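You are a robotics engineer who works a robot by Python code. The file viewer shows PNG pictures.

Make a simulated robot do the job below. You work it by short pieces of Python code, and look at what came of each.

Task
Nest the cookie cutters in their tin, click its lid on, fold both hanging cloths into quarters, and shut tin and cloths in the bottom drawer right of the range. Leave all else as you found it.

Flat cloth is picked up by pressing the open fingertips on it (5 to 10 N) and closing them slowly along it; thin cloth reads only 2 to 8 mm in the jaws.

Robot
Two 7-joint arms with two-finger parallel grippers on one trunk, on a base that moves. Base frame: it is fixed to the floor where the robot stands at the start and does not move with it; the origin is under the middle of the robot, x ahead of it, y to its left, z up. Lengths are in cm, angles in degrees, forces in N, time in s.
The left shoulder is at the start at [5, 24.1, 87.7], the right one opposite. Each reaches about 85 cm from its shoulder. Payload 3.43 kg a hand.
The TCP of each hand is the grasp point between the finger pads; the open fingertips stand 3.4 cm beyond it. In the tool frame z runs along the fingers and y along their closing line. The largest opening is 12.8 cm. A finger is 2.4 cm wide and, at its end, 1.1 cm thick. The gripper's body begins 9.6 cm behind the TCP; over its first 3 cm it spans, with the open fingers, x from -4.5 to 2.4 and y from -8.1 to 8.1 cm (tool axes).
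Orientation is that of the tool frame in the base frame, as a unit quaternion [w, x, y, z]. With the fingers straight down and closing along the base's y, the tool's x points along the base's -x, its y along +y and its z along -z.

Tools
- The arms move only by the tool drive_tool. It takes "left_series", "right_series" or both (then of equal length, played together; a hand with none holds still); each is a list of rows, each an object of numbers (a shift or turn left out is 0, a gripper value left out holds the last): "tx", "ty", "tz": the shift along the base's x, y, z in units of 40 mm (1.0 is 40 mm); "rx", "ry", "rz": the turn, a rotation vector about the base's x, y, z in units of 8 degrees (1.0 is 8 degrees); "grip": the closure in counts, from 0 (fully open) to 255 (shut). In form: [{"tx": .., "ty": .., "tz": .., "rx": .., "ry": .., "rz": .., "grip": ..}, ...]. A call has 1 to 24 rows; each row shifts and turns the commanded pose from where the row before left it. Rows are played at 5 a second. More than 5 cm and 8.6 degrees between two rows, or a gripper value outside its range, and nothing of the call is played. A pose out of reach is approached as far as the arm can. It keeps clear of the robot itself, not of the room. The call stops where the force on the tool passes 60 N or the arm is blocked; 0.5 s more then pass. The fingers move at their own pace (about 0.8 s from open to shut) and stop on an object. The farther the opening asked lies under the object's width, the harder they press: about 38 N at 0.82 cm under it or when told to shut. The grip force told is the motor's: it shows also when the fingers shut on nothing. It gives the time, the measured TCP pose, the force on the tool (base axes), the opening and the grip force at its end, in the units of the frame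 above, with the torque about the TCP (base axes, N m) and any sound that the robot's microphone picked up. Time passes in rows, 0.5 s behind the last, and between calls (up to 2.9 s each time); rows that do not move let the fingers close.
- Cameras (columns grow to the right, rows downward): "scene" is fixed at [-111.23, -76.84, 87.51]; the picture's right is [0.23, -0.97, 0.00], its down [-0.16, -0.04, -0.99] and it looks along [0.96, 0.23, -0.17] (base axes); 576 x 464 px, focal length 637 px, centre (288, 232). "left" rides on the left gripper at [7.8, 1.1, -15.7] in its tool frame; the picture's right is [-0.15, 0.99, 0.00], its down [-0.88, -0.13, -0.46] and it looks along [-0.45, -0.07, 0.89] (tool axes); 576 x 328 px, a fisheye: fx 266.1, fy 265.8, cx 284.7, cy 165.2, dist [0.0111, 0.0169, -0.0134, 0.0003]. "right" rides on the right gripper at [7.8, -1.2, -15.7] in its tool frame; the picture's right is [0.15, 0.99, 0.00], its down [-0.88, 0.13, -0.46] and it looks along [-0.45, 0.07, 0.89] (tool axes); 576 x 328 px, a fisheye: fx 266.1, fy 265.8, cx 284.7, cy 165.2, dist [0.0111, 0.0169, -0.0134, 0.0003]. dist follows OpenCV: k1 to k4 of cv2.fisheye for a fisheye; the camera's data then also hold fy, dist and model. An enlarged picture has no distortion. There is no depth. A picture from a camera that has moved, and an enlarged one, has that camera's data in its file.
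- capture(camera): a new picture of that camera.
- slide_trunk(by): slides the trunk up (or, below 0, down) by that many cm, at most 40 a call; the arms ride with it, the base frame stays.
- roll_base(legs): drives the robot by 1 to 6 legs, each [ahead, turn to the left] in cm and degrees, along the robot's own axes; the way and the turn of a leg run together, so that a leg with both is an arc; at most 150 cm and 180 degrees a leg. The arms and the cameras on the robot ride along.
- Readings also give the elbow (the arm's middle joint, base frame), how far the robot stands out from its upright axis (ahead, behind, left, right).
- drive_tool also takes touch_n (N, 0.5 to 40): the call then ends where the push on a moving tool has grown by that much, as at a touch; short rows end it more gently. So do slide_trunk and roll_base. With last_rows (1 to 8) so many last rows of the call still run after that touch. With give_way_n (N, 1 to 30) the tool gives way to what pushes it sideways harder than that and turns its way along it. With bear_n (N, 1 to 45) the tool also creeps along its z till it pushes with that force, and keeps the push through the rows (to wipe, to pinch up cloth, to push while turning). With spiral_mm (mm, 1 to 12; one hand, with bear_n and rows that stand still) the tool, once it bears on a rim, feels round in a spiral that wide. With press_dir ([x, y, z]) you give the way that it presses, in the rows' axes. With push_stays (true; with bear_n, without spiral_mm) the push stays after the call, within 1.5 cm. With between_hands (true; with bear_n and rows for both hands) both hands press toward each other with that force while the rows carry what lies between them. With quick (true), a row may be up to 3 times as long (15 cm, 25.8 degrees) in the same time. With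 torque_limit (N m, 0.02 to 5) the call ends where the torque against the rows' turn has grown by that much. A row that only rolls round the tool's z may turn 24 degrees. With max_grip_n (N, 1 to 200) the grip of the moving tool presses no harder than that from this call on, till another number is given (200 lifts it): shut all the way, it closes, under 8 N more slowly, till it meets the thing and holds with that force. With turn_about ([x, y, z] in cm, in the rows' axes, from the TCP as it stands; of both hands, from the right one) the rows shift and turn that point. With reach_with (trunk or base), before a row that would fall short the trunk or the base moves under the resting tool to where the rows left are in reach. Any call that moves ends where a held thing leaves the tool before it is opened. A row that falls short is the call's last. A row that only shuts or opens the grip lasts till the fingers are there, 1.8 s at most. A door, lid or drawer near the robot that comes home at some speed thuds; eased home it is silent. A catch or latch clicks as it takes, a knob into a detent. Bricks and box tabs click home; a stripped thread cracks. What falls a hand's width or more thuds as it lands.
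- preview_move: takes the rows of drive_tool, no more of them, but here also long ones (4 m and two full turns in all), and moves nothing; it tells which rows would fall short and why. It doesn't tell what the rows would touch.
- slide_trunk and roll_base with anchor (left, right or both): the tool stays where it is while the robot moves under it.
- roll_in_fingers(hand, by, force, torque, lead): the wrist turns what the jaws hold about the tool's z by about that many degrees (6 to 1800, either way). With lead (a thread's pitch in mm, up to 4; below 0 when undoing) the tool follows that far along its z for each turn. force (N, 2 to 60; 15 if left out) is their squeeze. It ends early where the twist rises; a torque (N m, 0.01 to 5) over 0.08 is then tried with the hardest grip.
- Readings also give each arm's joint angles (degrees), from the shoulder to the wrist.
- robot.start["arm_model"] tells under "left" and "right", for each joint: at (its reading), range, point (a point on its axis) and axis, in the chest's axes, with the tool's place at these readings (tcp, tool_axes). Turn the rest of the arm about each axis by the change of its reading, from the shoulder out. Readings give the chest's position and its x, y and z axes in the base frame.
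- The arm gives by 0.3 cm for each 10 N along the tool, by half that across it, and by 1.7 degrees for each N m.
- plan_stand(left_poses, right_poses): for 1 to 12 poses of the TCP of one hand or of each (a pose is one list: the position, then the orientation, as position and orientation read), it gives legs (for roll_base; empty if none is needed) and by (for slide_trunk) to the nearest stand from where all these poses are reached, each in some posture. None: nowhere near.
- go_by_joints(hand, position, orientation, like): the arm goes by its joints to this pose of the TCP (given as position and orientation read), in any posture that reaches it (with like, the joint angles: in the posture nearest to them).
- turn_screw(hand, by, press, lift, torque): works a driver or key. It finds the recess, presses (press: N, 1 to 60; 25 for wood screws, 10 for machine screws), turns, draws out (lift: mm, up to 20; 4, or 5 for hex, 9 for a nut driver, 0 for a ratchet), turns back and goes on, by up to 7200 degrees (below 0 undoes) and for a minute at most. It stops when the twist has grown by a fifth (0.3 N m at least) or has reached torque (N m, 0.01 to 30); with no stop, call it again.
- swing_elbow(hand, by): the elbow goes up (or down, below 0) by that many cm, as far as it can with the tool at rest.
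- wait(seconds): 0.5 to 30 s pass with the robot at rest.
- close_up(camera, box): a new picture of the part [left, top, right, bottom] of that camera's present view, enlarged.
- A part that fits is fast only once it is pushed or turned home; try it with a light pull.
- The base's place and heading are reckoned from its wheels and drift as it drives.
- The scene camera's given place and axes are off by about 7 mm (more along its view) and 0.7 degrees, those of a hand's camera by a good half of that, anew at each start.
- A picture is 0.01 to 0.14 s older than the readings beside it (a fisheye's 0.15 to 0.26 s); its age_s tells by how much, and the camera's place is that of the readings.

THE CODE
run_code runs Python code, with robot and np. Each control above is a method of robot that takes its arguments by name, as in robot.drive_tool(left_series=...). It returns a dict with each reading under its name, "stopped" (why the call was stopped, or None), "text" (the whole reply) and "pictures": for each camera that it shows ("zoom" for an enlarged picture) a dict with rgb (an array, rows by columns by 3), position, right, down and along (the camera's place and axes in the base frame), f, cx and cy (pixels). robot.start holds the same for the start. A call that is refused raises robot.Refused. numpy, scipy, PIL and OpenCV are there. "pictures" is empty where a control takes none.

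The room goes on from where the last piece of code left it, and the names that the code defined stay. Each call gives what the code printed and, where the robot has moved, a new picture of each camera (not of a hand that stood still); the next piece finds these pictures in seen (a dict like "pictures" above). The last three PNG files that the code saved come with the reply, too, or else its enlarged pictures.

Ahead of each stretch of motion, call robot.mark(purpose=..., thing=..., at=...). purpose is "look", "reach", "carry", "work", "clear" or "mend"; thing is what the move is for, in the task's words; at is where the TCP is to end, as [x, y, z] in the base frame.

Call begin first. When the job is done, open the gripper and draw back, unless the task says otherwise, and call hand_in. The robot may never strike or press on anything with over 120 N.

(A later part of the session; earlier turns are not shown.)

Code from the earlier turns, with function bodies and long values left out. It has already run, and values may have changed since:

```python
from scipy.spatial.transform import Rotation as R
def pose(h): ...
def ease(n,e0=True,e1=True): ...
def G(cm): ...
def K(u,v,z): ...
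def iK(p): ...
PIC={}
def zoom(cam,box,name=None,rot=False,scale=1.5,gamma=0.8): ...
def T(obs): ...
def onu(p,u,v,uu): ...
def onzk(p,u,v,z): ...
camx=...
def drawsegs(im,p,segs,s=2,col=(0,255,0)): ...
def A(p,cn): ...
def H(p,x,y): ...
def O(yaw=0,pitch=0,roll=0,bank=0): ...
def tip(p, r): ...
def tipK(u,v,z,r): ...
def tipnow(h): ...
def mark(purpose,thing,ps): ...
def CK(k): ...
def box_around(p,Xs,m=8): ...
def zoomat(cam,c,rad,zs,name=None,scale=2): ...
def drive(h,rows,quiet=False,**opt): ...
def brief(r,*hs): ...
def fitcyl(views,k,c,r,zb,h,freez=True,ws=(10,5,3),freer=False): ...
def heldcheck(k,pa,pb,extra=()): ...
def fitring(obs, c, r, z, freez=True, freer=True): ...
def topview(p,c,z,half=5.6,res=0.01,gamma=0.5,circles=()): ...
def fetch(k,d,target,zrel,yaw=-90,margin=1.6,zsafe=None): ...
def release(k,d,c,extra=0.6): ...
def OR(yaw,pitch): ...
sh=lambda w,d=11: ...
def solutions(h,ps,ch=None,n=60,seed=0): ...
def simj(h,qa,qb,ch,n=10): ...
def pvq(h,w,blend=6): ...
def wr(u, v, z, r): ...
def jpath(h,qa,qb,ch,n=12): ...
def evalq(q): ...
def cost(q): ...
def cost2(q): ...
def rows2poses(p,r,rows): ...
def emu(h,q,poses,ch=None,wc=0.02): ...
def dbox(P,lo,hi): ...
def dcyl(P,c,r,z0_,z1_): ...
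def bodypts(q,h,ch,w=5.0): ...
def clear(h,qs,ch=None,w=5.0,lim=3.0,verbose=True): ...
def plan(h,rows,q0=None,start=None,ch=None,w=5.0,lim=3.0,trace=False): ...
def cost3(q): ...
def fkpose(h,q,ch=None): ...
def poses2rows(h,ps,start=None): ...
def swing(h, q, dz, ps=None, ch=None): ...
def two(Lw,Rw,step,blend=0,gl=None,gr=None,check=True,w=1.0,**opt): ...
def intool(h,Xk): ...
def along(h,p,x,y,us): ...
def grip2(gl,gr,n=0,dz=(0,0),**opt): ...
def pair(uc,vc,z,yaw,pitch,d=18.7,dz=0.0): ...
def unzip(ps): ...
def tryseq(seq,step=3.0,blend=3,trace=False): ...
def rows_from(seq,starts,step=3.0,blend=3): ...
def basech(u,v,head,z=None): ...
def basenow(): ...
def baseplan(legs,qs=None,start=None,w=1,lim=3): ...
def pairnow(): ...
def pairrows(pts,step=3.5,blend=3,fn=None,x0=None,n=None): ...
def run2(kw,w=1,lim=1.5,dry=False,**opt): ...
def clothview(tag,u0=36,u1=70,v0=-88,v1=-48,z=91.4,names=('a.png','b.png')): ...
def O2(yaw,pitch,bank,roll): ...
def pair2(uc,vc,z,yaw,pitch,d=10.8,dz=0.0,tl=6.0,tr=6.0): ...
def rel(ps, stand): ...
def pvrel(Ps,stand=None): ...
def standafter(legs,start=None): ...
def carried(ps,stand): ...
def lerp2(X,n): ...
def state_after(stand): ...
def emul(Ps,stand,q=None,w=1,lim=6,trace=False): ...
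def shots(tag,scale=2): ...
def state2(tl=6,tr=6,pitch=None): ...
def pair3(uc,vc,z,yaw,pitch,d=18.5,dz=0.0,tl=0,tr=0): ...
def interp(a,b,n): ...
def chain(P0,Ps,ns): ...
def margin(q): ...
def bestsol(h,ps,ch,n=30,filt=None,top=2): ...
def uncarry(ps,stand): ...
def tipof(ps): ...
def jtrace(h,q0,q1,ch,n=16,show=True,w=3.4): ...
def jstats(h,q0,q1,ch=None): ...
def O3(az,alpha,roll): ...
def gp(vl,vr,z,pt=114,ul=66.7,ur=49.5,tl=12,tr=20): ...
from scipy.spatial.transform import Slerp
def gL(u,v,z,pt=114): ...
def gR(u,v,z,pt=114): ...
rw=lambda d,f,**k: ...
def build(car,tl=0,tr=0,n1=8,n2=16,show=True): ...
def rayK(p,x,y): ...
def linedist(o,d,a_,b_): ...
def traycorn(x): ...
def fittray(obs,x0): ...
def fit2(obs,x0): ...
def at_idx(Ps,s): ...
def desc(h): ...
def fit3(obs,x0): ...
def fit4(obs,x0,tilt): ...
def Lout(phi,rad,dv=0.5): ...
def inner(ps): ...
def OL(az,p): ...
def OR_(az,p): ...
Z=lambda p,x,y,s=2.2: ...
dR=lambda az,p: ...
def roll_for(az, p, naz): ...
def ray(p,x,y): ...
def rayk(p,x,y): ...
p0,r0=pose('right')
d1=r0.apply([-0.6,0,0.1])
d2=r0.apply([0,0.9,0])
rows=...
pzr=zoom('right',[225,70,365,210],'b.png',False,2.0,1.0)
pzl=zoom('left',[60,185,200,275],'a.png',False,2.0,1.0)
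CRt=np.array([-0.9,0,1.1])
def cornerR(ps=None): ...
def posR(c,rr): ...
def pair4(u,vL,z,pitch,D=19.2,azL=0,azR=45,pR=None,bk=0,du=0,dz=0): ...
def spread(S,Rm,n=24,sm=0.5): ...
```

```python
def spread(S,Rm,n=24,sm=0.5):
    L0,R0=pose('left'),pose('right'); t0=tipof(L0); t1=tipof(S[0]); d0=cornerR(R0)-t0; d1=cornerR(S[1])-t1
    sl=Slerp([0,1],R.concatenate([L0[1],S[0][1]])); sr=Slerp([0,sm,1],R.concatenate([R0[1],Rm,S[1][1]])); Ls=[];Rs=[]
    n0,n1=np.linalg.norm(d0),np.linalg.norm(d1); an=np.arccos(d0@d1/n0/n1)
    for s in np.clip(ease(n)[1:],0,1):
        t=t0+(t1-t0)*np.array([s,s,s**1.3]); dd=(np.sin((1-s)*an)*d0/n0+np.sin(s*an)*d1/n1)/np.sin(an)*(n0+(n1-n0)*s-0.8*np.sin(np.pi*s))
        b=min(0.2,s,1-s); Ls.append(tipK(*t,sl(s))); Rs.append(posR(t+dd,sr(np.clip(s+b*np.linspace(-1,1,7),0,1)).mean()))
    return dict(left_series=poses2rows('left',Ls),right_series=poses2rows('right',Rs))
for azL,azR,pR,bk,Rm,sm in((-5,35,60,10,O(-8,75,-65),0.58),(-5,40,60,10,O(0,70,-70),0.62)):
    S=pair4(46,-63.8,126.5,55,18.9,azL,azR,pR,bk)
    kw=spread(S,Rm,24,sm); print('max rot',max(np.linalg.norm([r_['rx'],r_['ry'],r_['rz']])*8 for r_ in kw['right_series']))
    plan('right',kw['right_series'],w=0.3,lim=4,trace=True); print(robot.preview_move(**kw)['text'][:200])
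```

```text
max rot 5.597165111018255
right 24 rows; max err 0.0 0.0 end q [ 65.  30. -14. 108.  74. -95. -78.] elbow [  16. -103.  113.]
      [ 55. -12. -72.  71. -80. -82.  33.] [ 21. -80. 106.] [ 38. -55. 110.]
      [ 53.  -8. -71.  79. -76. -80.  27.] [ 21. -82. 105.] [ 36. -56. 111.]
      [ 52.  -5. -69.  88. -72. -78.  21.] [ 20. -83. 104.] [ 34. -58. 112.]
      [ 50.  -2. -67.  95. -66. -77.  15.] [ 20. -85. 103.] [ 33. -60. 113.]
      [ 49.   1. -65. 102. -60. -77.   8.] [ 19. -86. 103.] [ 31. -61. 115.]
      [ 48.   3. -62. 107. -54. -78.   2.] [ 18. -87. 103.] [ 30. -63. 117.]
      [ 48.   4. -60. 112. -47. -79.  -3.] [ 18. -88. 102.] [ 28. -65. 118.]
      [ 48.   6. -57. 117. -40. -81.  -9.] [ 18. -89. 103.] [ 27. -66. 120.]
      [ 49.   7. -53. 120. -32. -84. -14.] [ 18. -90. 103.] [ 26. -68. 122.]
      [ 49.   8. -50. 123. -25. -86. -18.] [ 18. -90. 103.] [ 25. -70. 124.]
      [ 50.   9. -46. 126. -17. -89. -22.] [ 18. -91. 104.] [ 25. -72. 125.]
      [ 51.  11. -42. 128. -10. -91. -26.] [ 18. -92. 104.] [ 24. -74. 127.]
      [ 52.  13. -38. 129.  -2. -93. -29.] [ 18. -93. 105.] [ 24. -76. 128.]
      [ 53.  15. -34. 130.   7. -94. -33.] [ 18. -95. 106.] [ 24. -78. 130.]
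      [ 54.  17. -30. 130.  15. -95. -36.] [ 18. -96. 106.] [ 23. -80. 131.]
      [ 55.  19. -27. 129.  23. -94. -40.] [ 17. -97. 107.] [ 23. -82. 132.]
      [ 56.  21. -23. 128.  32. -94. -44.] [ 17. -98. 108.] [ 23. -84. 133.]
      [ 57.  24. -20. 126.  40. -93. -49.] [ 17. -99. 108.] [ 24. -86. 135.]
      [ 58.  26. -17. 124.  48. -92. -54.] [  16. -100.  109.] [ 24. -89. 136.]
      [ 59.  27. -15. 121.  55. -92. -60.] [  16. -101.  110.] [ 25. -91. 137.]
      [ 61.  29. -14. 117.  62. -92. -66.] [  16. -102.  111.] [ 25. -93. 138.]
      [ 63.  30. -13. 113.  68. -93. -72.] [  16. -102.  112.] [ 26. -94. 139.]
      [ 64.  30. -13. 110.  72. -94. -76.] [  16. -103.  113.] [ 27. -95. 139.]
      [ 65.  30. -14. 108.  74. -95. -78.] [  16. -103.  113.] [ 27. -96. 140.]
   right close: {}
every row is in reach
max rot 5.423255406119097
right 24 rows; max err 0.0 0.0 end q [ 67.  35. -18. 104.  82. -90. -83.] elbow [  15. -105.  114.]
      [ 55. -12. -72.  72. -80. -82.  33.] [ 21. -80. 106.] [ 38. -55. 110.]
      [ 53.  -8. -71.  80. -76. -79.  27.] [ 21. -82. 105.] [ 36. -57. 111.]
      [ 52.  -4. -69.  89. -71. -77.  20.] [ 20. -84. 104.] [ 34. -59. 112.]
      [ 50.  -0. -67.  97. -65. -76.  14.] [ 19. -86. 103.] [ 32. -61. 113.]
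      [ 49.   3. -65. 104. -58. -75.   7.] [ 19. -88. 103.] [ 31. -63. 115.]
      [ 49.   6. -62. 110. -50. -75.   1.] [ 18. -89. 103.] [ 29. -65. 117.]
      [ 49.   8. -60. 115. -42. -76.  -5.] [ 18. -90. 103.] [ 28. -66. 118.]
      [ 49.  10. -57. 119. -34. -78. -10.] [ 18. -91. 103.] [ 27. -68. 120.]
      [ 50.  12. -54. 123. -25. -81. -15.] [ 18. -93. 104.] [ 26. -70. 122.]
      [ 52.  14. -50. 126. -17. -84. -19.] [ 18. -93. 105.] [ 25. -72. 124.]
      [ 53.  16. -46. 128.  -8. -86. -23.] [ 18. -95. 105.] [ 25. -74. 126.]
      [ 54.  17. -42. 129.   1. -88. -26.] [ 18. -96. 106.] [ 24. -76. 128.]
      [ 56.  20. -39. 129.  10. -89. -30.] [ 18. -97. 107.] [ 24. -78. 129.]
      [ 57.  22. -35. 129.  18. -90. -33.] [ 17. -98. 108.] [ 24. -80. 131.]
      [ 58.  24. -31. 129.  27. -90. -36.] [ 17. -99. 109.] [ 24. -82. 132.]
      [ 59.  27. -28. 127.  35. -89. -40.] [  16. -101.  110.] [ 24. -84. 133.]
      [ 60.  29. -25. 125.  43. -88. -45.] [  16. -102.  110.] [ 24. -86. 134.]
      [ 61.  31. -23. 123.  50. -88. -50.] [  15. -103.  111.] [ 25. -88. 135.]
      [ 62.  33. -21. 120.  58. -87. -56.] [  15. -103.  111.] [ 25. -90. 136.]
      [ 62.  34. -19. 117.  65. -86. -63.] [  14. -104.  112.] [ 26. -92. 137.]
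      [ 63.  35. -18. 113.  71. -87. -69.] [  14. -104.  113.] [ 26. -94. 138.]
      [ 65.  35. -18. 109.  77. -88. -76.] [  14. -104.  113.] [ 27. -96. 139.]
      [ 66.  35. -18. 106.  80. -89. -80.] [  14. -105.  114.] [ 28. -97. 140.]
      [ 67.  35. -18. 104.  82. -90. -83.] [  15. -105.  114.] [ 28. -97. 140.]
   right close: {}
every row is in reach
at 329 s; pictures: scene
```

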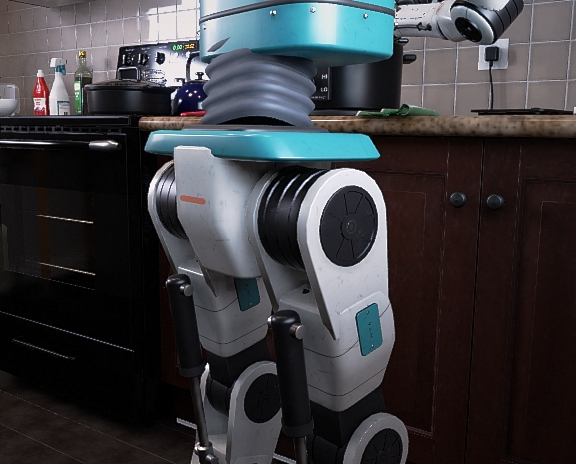

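```python
S=pair4(46,-63.8,127,55,18.9,-5,40,60,10)
kw=spread(S,O(0,70,-70),22,0.62)
mark('carry','blue cloth',S[0])
r=run2(kw,w=0.3,lim=4)
shots('u0'); s=zoom('scene',[380,0,560,150],'c.png',False,1.5)
```

```text
left 22 rows; max err 0.0 0.0 end q [136.  19. -95. 112.  80. -94.  10.] elbow [ 30. -32. 144.]
   left close: {}
right 22 rows; max err 0.0 0.0 end q [ 68.  34. -18. 104.  82. -91. -82.] elbow [  15. -104.  114.]
   right close: {}
  -> every row is in reach
t 333.7 stopped: None {}
  left tip [ 45.99 -63.82 127.01] F [1.0, -0.9, -1.0] T [0.23, -0.05, 0.17] open 0.25 gf 37.9 elb [ 29. -32. 145.] j [139, 18, -98, 112, 82, -91, 10]
  right tip [ 46.33 -82.12 126.9 ] F [2.6, 0.4, -1.4] T [0.27, 0.0, 0.05] open 0.18 gf 38.1 elb [  15. -104.  114.] j [68, 33, -16, 104, 81, -92, -83]
   {'stops so far': 1}
at 335 s; pictures: scene, right, left, a.png, b.png, c.png
```

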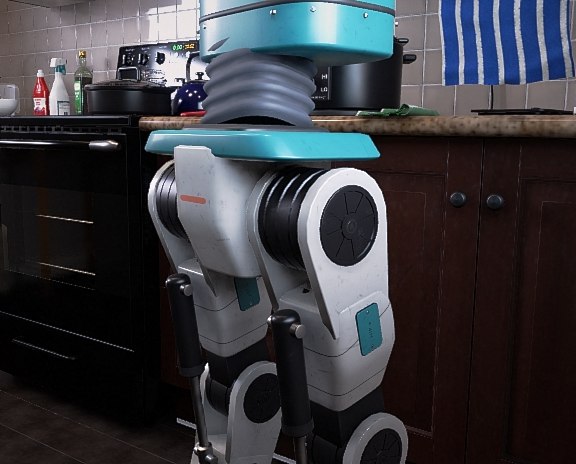

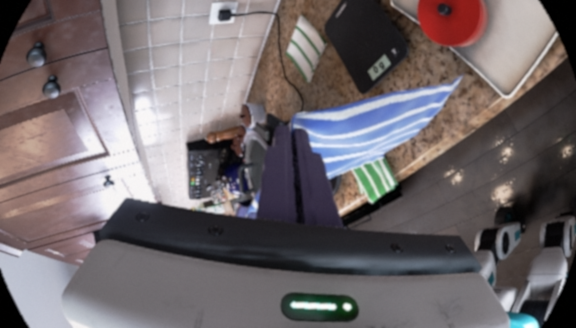

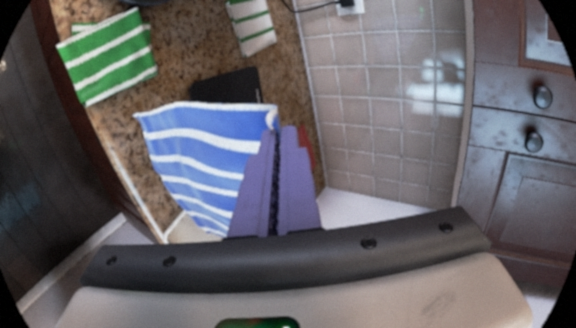

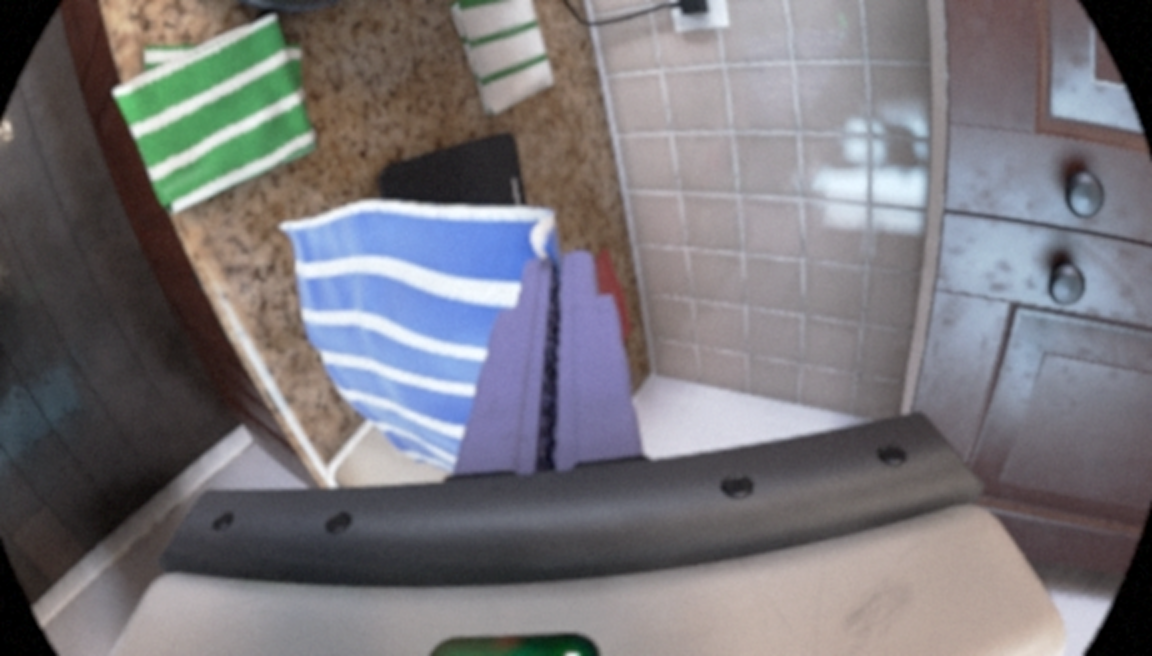

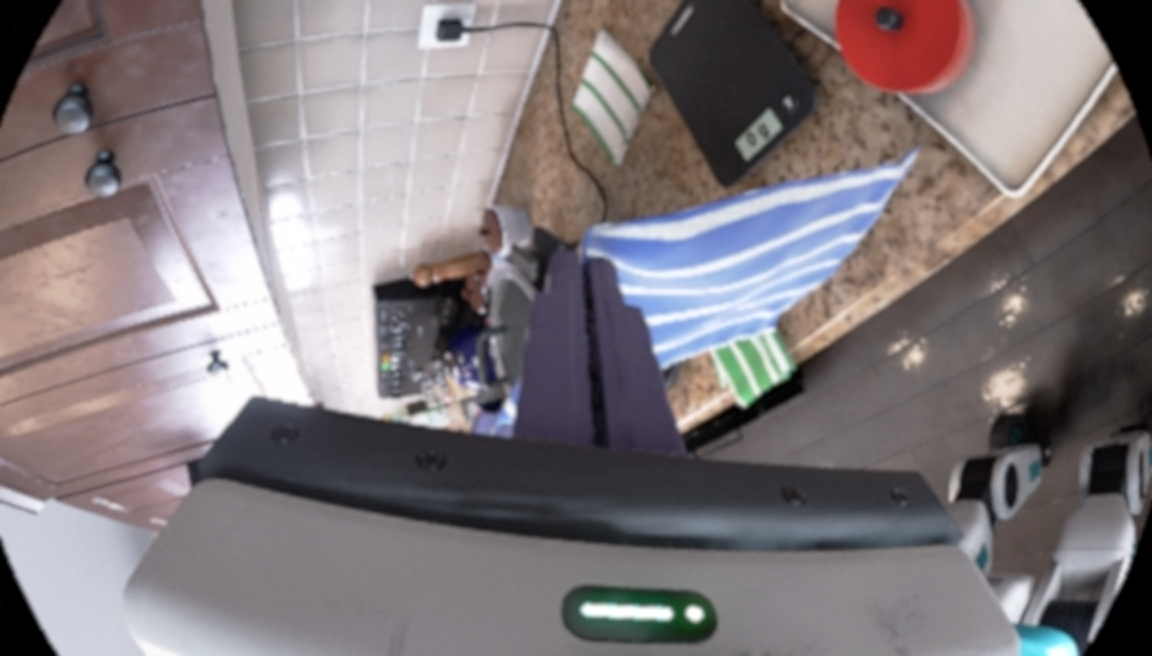

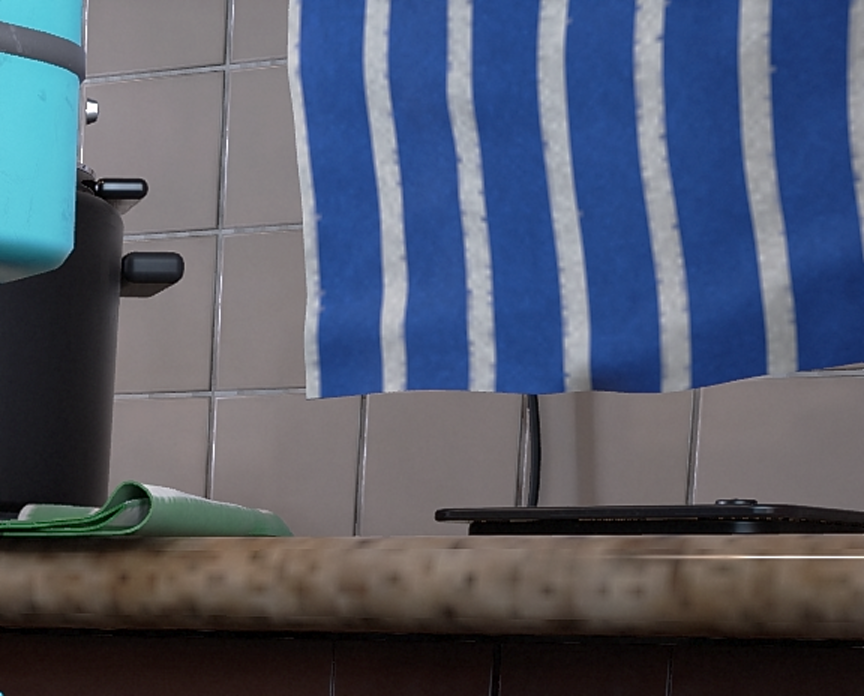

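```python
pzl=zoom('left',[120,85,300,250],'a.png',False,2.0,1.0); PIC['u0L']=pzl
pzr=zoom('right',[280,50,470,200],'b.png',False,2.0,1.0); PIC['u0R']=pzr
s=zoom('scene',[420,0,576,130],'c.png',False,1.5); PIC['u0S']=s
print(camx.keys(), s['rgb'].shape)
```

```text
dict_keys(['L', 'R']) (464, 576, 3)
at 336 s; pictures: a.png, b.png, c.png
```

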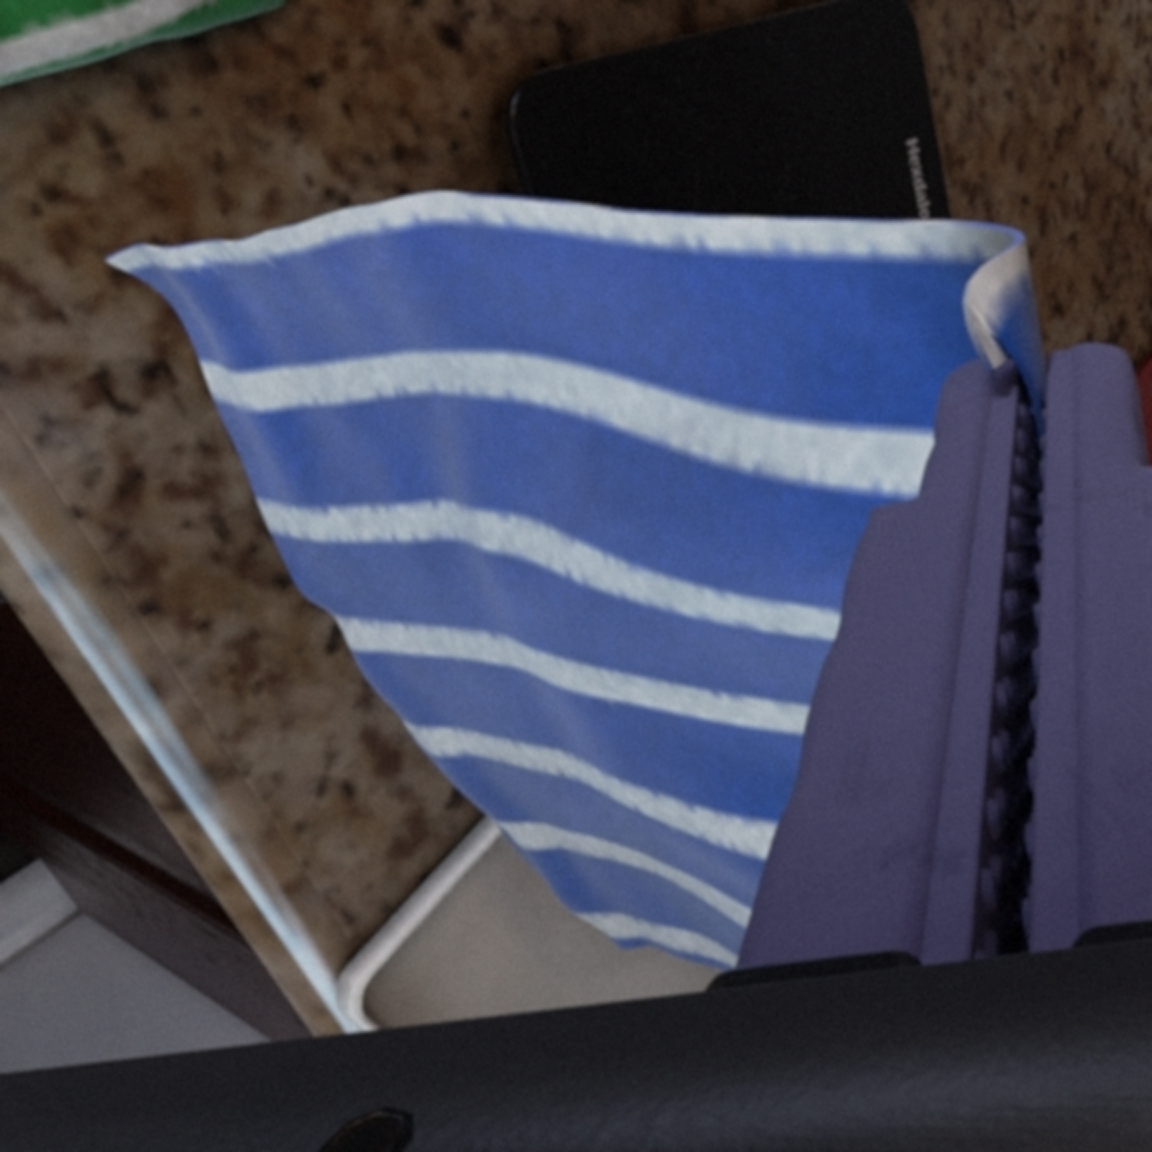

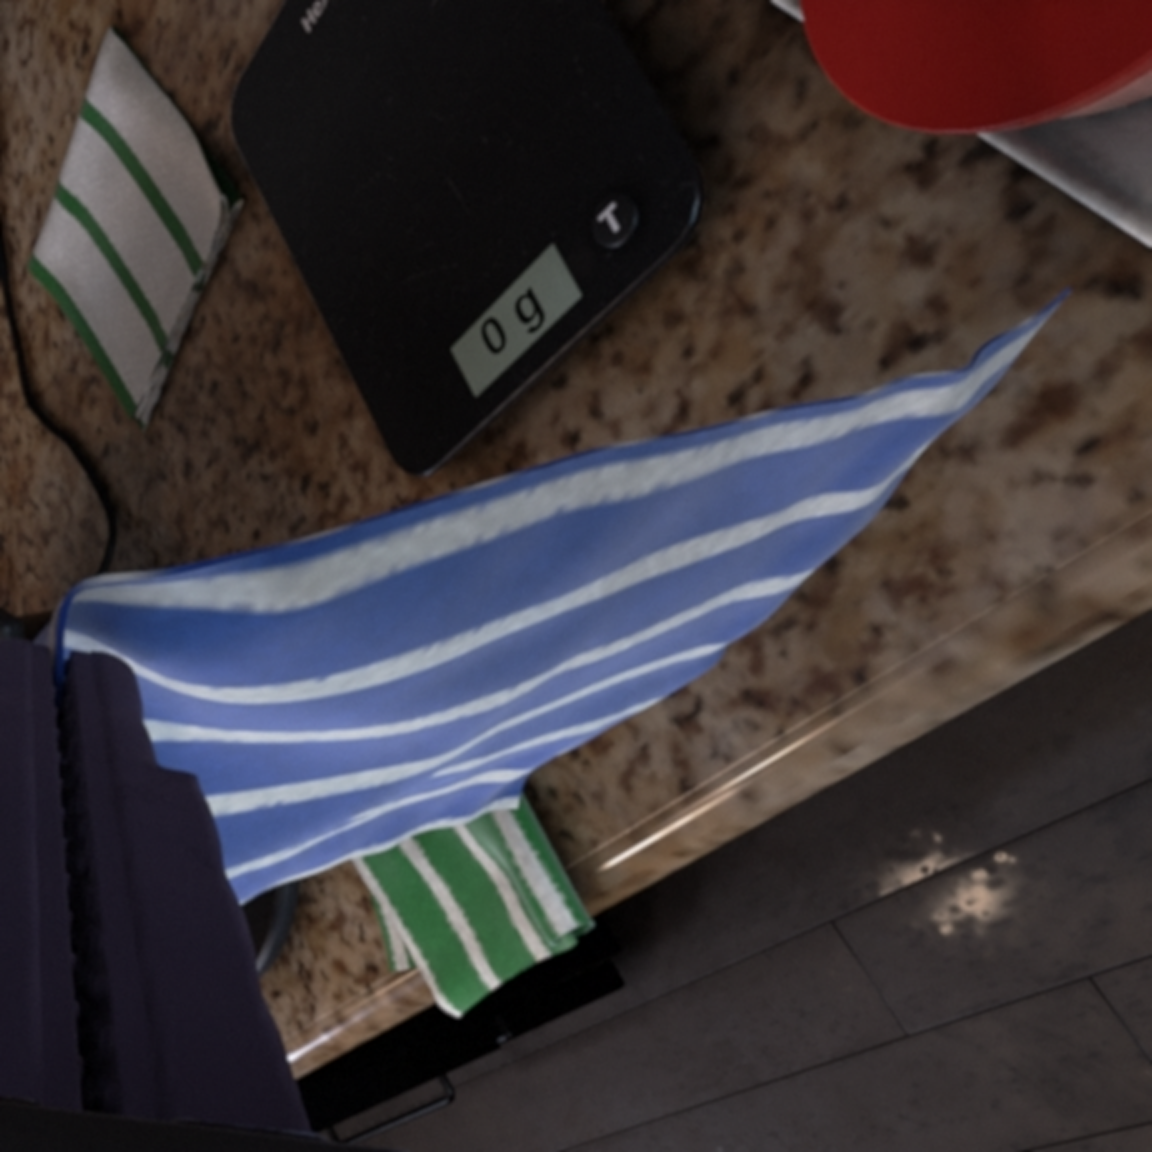

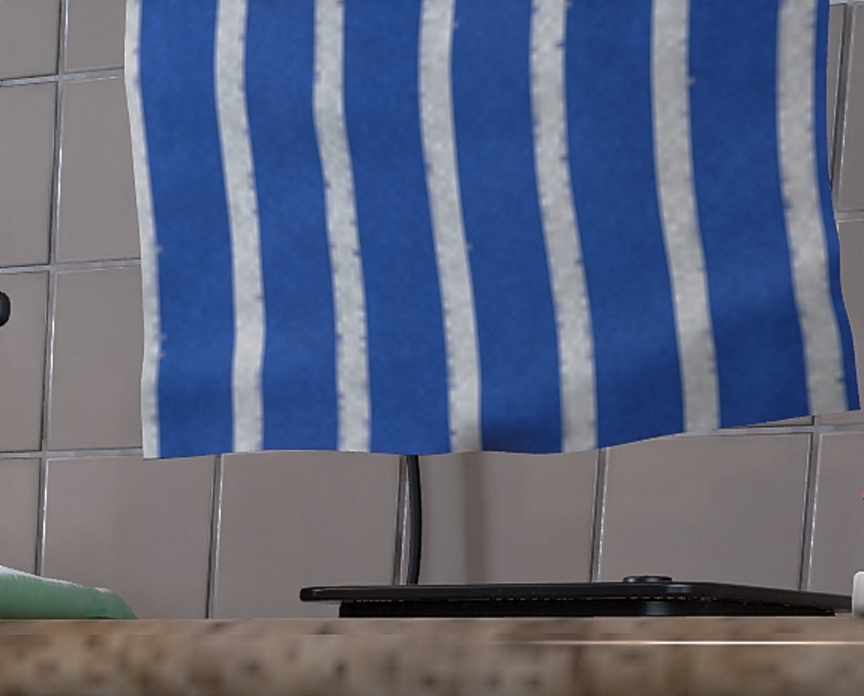

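```python
zl=A(PIC['u0L'],'L'); zr=A(PIC['u0R'],'R')
for nm,a,b in(('BL',(107,260),(519,808)),('s2',(207,378),(527,777)),('s4',(345,633),(718,650)),('s5',(415,738),(803,578)),('s6',(507,833),(878,495)),('BR',(618,947),(1070,290))):
    X,e=T([H(zl,*a),H(zr,*b)]); print(nm,X.round(1),e)
pr=A(PIC['u0Rf'],'R'); pl=A(PIC['u0Lf'],'L')
print('scale',[np.round(onzk(zr,x/2,y/2,93),1).tolist() for x,y in((422,472),(700,205))],np.round(onzk(zl,512/2,95/2,93),1))
print('tray',[np.round(onzk(pr,x/2,y/2,92.8),1).tolist() for x,y in((1013,196),(900,95),(782,8))],np.round(onzk(zl,338/2,990/2,92.8),1))
print('tin knob',np.round(onzk(pr,888/2,18/2,98.4),1))
print('green',[np.round(onzk(pl,x/2,y/2,91.8),1).tolist() for x,y in((115,92),(275,14),(300,50),(315,145),(175,212),(146,46))])
print('counter edge',[np.round(onzk(zr,x/2,y/2,91.2),1).tolist() for x,y in((570,865),(1150,515))],np.round(onzk(zl,200/2,735/2,91.2),1))
```

```text
BL [ 46.5 -62.3  97.3] [0.15, 0.15]
s2 [ 46.7 -65.4  99.4] [0.33, 0.33]
s4 [ 46.7 -73.9  98.5] [0.17, 0.17]
s5 [ 46.8 -77.7  99. ] [0.2, 0.2]
s6 [ 47.1 -81.4 100.6] [0.11, 0.11]
BR [ 48.2 -87.4 101.3] [0.0, 0.0]
scale [[62.4, -63.4, 93.0], [60.8, -78.7, 93.0]] [ 62.2 -63.   93. ]
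tray [[43.1, -88.1, 92.8], [55.4, -85.5, 92.8], [70.4, -82.6, 92.8]] [ 42.6 -87.4  92.8]
tin knob [ 58.  -90.7  98.4]
green [[40.7, -46.7, 91.8], [56.8, -44.7, 91.8], [58.3, -48.8, 91.8], [56.7, -58.0, 91.8], [41.9, -58.0, 91.8], [44.3, -44.0, 91.8]]
counter edge [[44.5, -57.4, 91.2], [44.4, -82.1, 91.2]] [ 43.7 -77.5  91.2]
at 336 s; pictures: none, as the robot has not moved
```

```python
s=PIC['u0S']
for nm,px in(('BL',(143,459)),('s2',(247,453)),('s3',(353,452)),('s4',(465,451)),('s5',(580,451)),('s6',(702,432)),('s7',(827,415)),('BR',(861,409)),('Ltop',(125,5)),('Rtop',(830,5)),('scaleL',(300,593)),('tray FL',(853,572)),('edge',(500,620))):
    print(nm,np.round(onu(s,px[0]/1.5,px[1]/1.5,{'scaleL':62,'tray FL':70,'edge':44}.get(nm,47)),1))
for nm,px in(('BL',(107,260)),('BR',(618,947))): print(nm,[np.round(onzk(zl,px[0]/2,px[1]/2,z),1).tolist() for z in(96.5,97.5,99)])
for nm,px in(('BL',(519,808)),('BR',(1070,290))): print(nm,[np.round(onzk(zr,px[0]/2,px[1]/2,z),1).tolist() for z in(96.5,97.5,99)])
print(iK(zl['position']),iK(zr['position']))
```

```text
BL [ 47.  -64.1  94.9]
s2 [ 47. -68.  95.]
s3 [ 47.  -71.9  94.9]
s4 [ 47.  -75.8  94.8]
s5 [ 47.  -79.7  94.7]
s6 [ 47.  -83.7  95.2]
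s7 [ 47.  -87.6  95.6]
BR [ 47.  -88.7  95.7]
Ltop [ 47.  -62.7 111.1]
Rtop [ 47.  -86.8 108.6]
scaleL [ 62.  -65.3  90.3]
tray FL [ 70.  -84.6  91. ]
edge [ 44.  -78.2  88.9]
BL [[46.7, -62.5, 96.5], [46.3, -62.3, 97.5], [45.8, -62.0, 99.0]]
BR [[50.3, -91.5, 96.5], [49.8, -90.6, 97.5], [49.2, -89.3, 99.0]]
BL [[46.8, -61.5, 96.5], [46.6, -62.4, 97.5], [46.3, -63.8, 99.0]]
BR [[49.5, -85.8, 96.5], [49.2, -86.1, 97.5], [48.8, -86.6, 99.0]]
[ 31.89 -55.05 139.07] [ 38.32 -99.09 136.8 ]
at 336 s; pictures: none, as the robot has not moved
```

```python
TIN=np.array([58,-90.7,98.4])
X4=[46,-63.8,127,55,18.9,-5,40,60,10,0,0]
def lay(pts,x0,step=1.6,blend=1.5): return pairrows(pts,step,blend,fn=pair4,x0=x0)
pts=[(43.6,-61.4,122.0,55,19.4,-4,40,60,10,-1.3,-0.9),(45.6,-61.4,119.6),(53,-61.4,112.6)]
kw=lay(pts,X4); print(len(kw['left_series']))
mark('work','blue cloth',pair4(53,-61.4,112.6,55)[0])
r=run2(kw,w=0.3,lim=3)
X4=[53,-61.4,112.6,55,19.4,-4,40,60,10,-1.3,-0.9]
shots('u1'); clothview('u1',36,70,-92,-52,names=('a.png','b.png')); s=zoom('scene',[420,0,576,130],'c.png',False,1.5)
```

```text
15
left 15 rows; max err 0.0 0.0 end q [ 124.   22. -114.  118.   60.  -82.   21.] elbow [ 34. -32. 139.]
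   left close: {}
right 15 rows; max err 0.0 0.0 end q [ 48.  32. -23. 103.  72. -74. -95.] elbow [  12. -102.  106.]
   right close: {}
  -> every row is in reach
t 339.1 stopped: None {}
  left tip [ 52.94 -61.37 112.63] F [1.4, -1.9, 0.8] T [0.38, 0.25, 0.3] open 0.25 gf 37.7 elb [ 34. -32. 139.] j [125, 22, -114, 118, 60, -81, 21]
  right tip [ 52.17 -80.22 111.51] F [2.9, -0.1, 0.4] T [0.03, 0.34, 0.32] open 0.18 gf 38.3 elb [  12. -101.  106.] j [48, 30, -21, 102, 71, -75, -96]
   {'stops so far': 1}
at 340 s; pictures: scene, right, left, a.png, b.png, c.png
```

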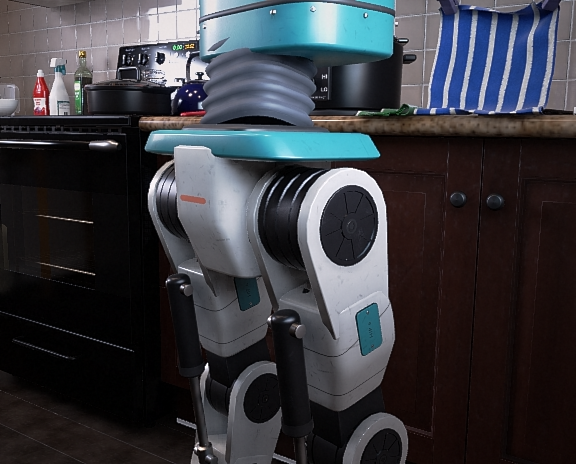

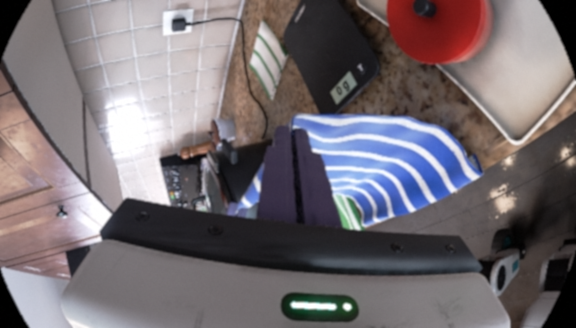

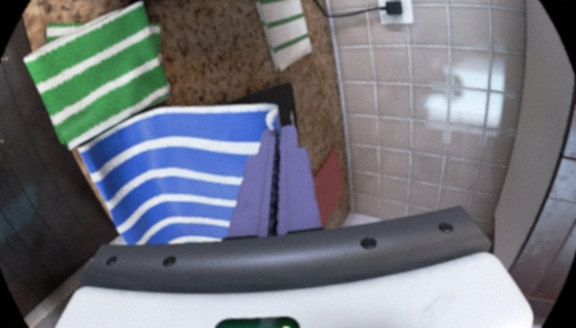

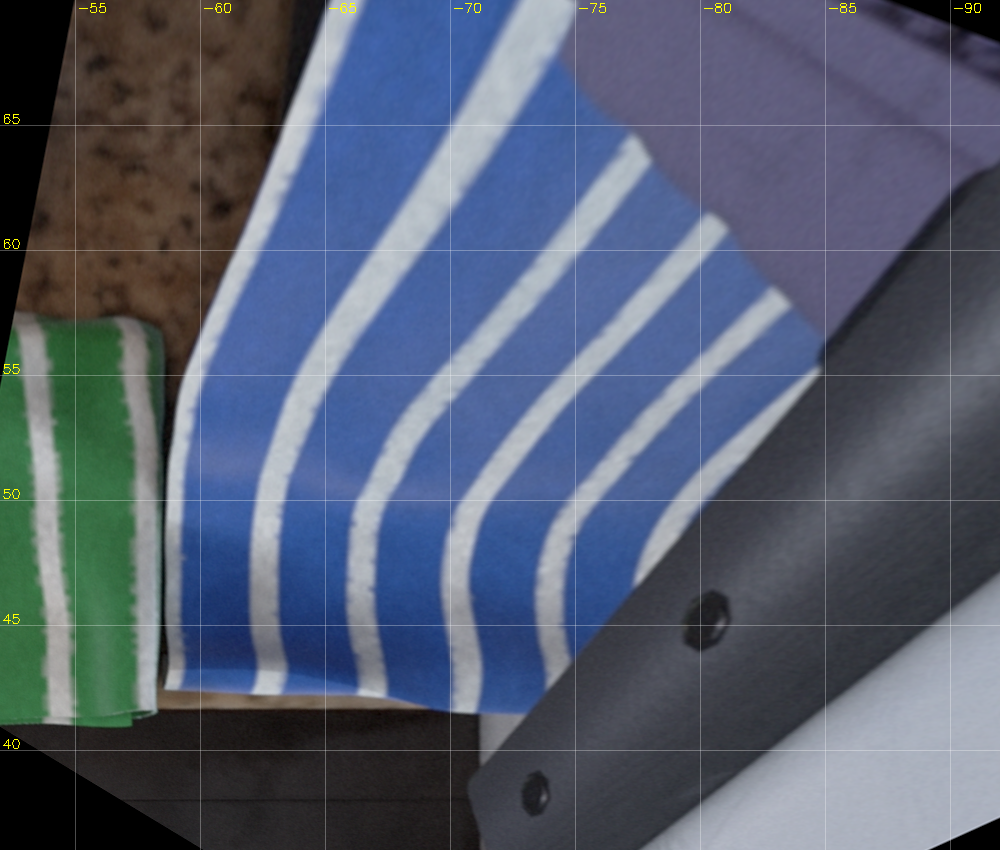

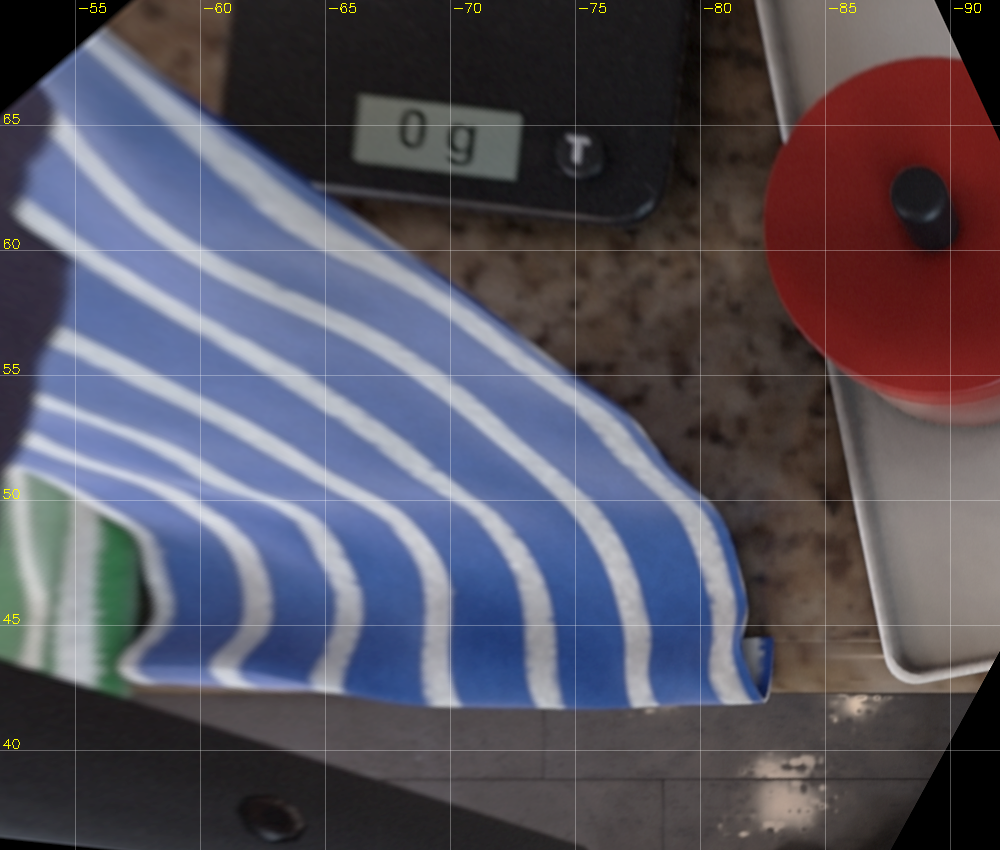

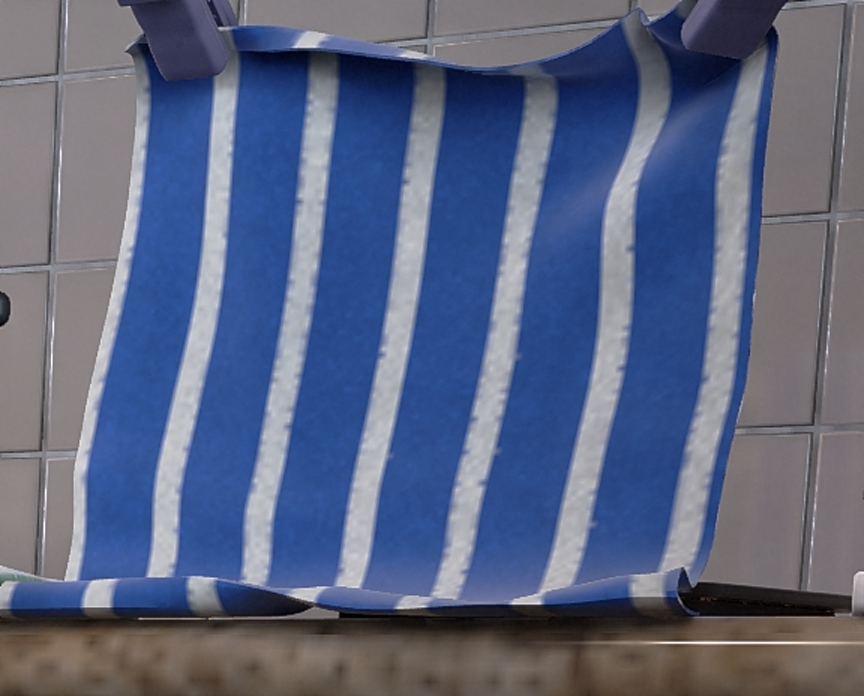

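```python
pts=[(60,-62.1,111.3,55,20.2,-4,40,60,10,-1.0,-0.7)]
kw=lay(pts,X4,1.2,0); print(len(kw['left_series']))
mark('work','blue cloth',pair4(*pts[0])[0])
r=run2(kw,w=0.3,lim=3)
X4=list(pts[0])
shots('u2'); clothview('u2',36,70,-92,-52,names=('a.png','b.png')); s=zoom('scene',[420,0,576,130],'c.png',False,1.5)
```

```text
8
left 8 rows; max err 0.0 0.0 end q [ 119.   22. -115.  106.   55.  -75.   13.] elbow [ 35. -32. 136.]
   left close: {}
right 8 rows; max err 0.0 0.0 end q [  56.   24.  -25.   82.   71.  -72. -107.] elbow [ 16. -99. 108.]
   right close: {}
  -> every row is in reach
t 341.6 stopped: None {}
  left tip [ 60.05 -62.14 111.36] F [1.1, -1.3, 1.3] T [0.26, 0.34, 0.21] open 0.25 gf 38.3 elb [ 35. -32. 137.] j [120, 21, -117, 106, 56, -73, 14]
  right tip [ 59.44 -81.76 110.49] F [3.3, 0.3, 0.3] T [0.02, 0.28, 0.17] open 0.18 gf 38.1 elb [ 16. -99. 108.] j [56, 24, -24, 82, 71, -72, -107]
   {'stops so far': 1}
at 342 s; pictures: scene, right, left, a.png, b.png, c.png
```

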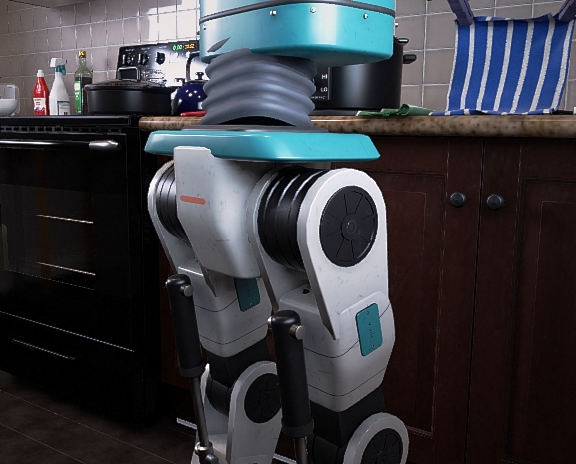

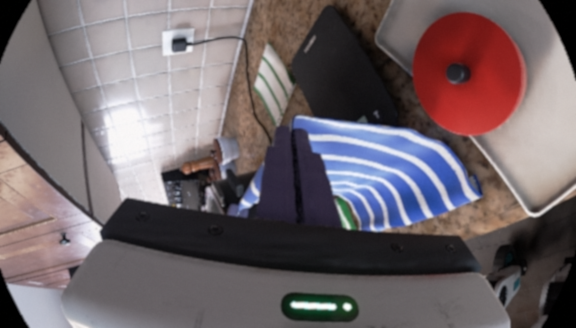

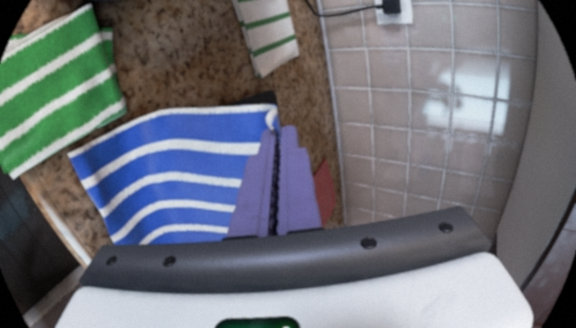

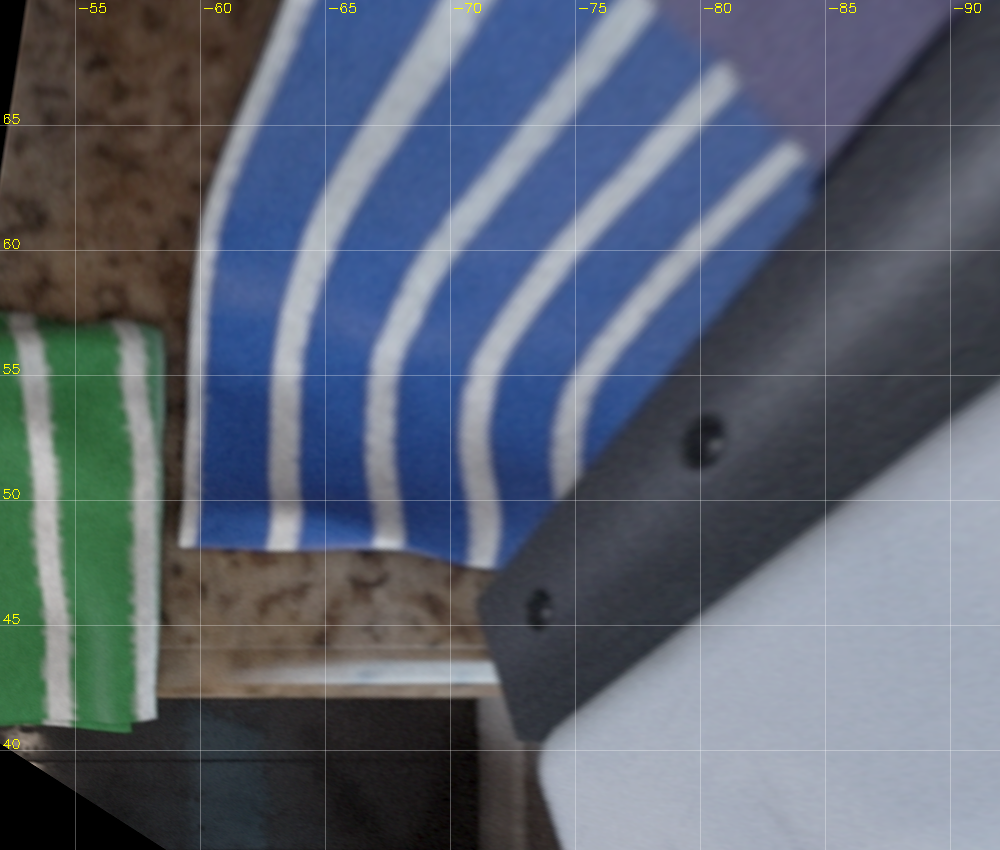

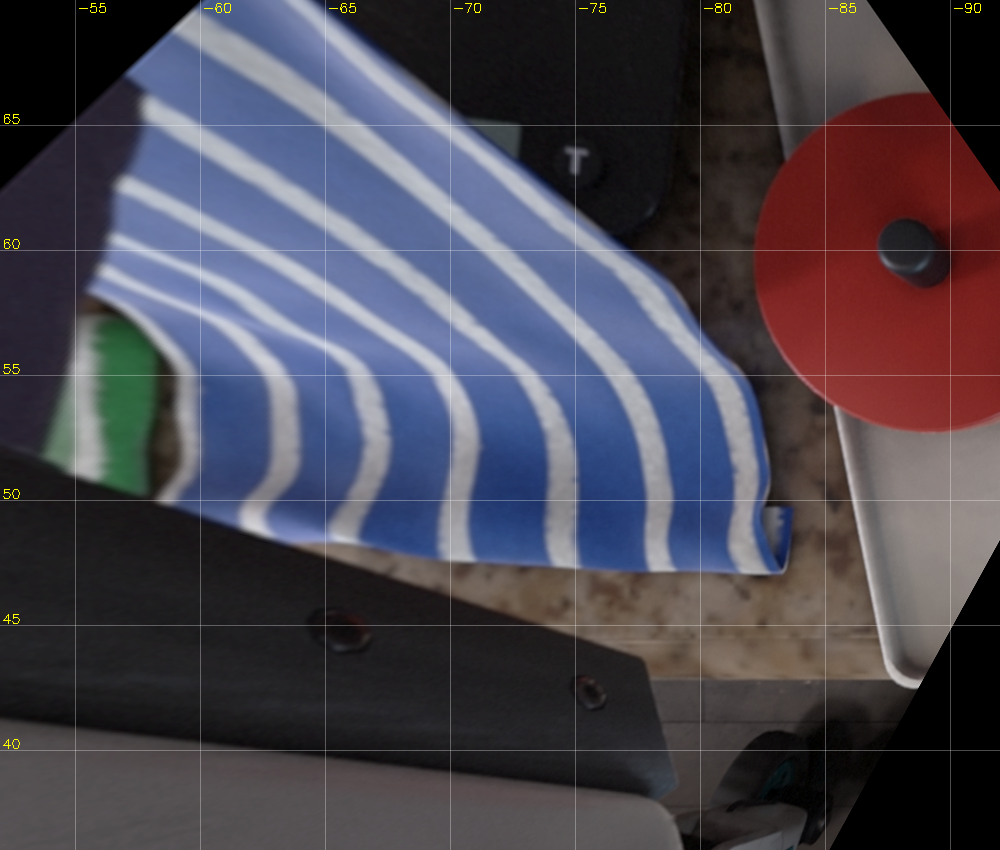

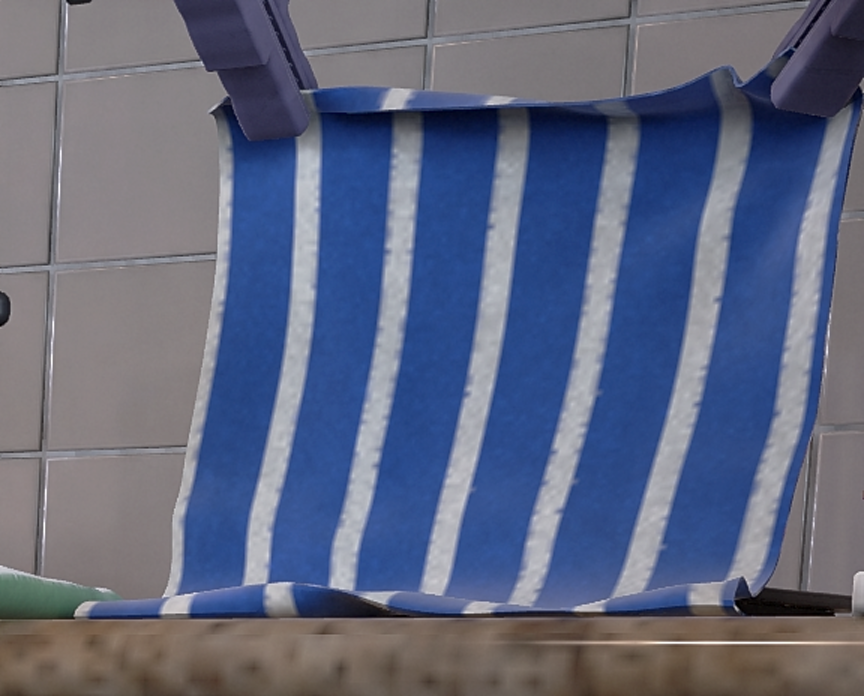

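```python
pts=[(51,-62.0,122.5,52,20.2,-5,40,58,10,-1.2,-0.7),(39.5,-61.9,124.5,48,20.2,-8,40,54,10,-1.5,-0.7)]
kw=lay(pts,X4,2.2,3); print(len(kw['left_series']))
mark('mend','blue cloth (hem tucked under)',pair4(*pts[-1])[0])
r=run2(kw,w=0.3,lim=3)
if r:
    X4=list(pts[-1])
    shots('u3'); s=zoom('scene',[420,0,576,130],'c.png',False,1.5)
```

```text
14
left 14 rows; max err 0.0 0.0 end q [141.  22. -93. 121.  93. -92.  13.] elbow [ 28. -30. 145.]
   left close: {}
right 14 rows; max err 0.0 0.0 end q [ 64.  43. -15. 119.  89. -95. -73.] elbow [  11. -107.  114.]
   right close: {}
  -> every row is in reach
t 345.3 stopped: None {}
  left tip [ 39.52 -61.88 124.45] F [2.2, -1.2, 0.8] T [0.26, 0.24, 0.17] open 0.25 gf 38.5 elb [ 27. -30. 146.] j [142, 22, -94, 120, 94, -91, 13]
  right tip [ 38.38 -81.61 123.68] F [3.1, 1.3, -0.7] T [0.11, 0.24, 0.06] open 0.18 gf 38.4 elb [  12. -106.  113.] j [63, 40, -13, 119, 88, -97, -72]
   {'stops so far': 1}
at 346 s; pictures: scene, right, left, a.png, b.png, c.png
```

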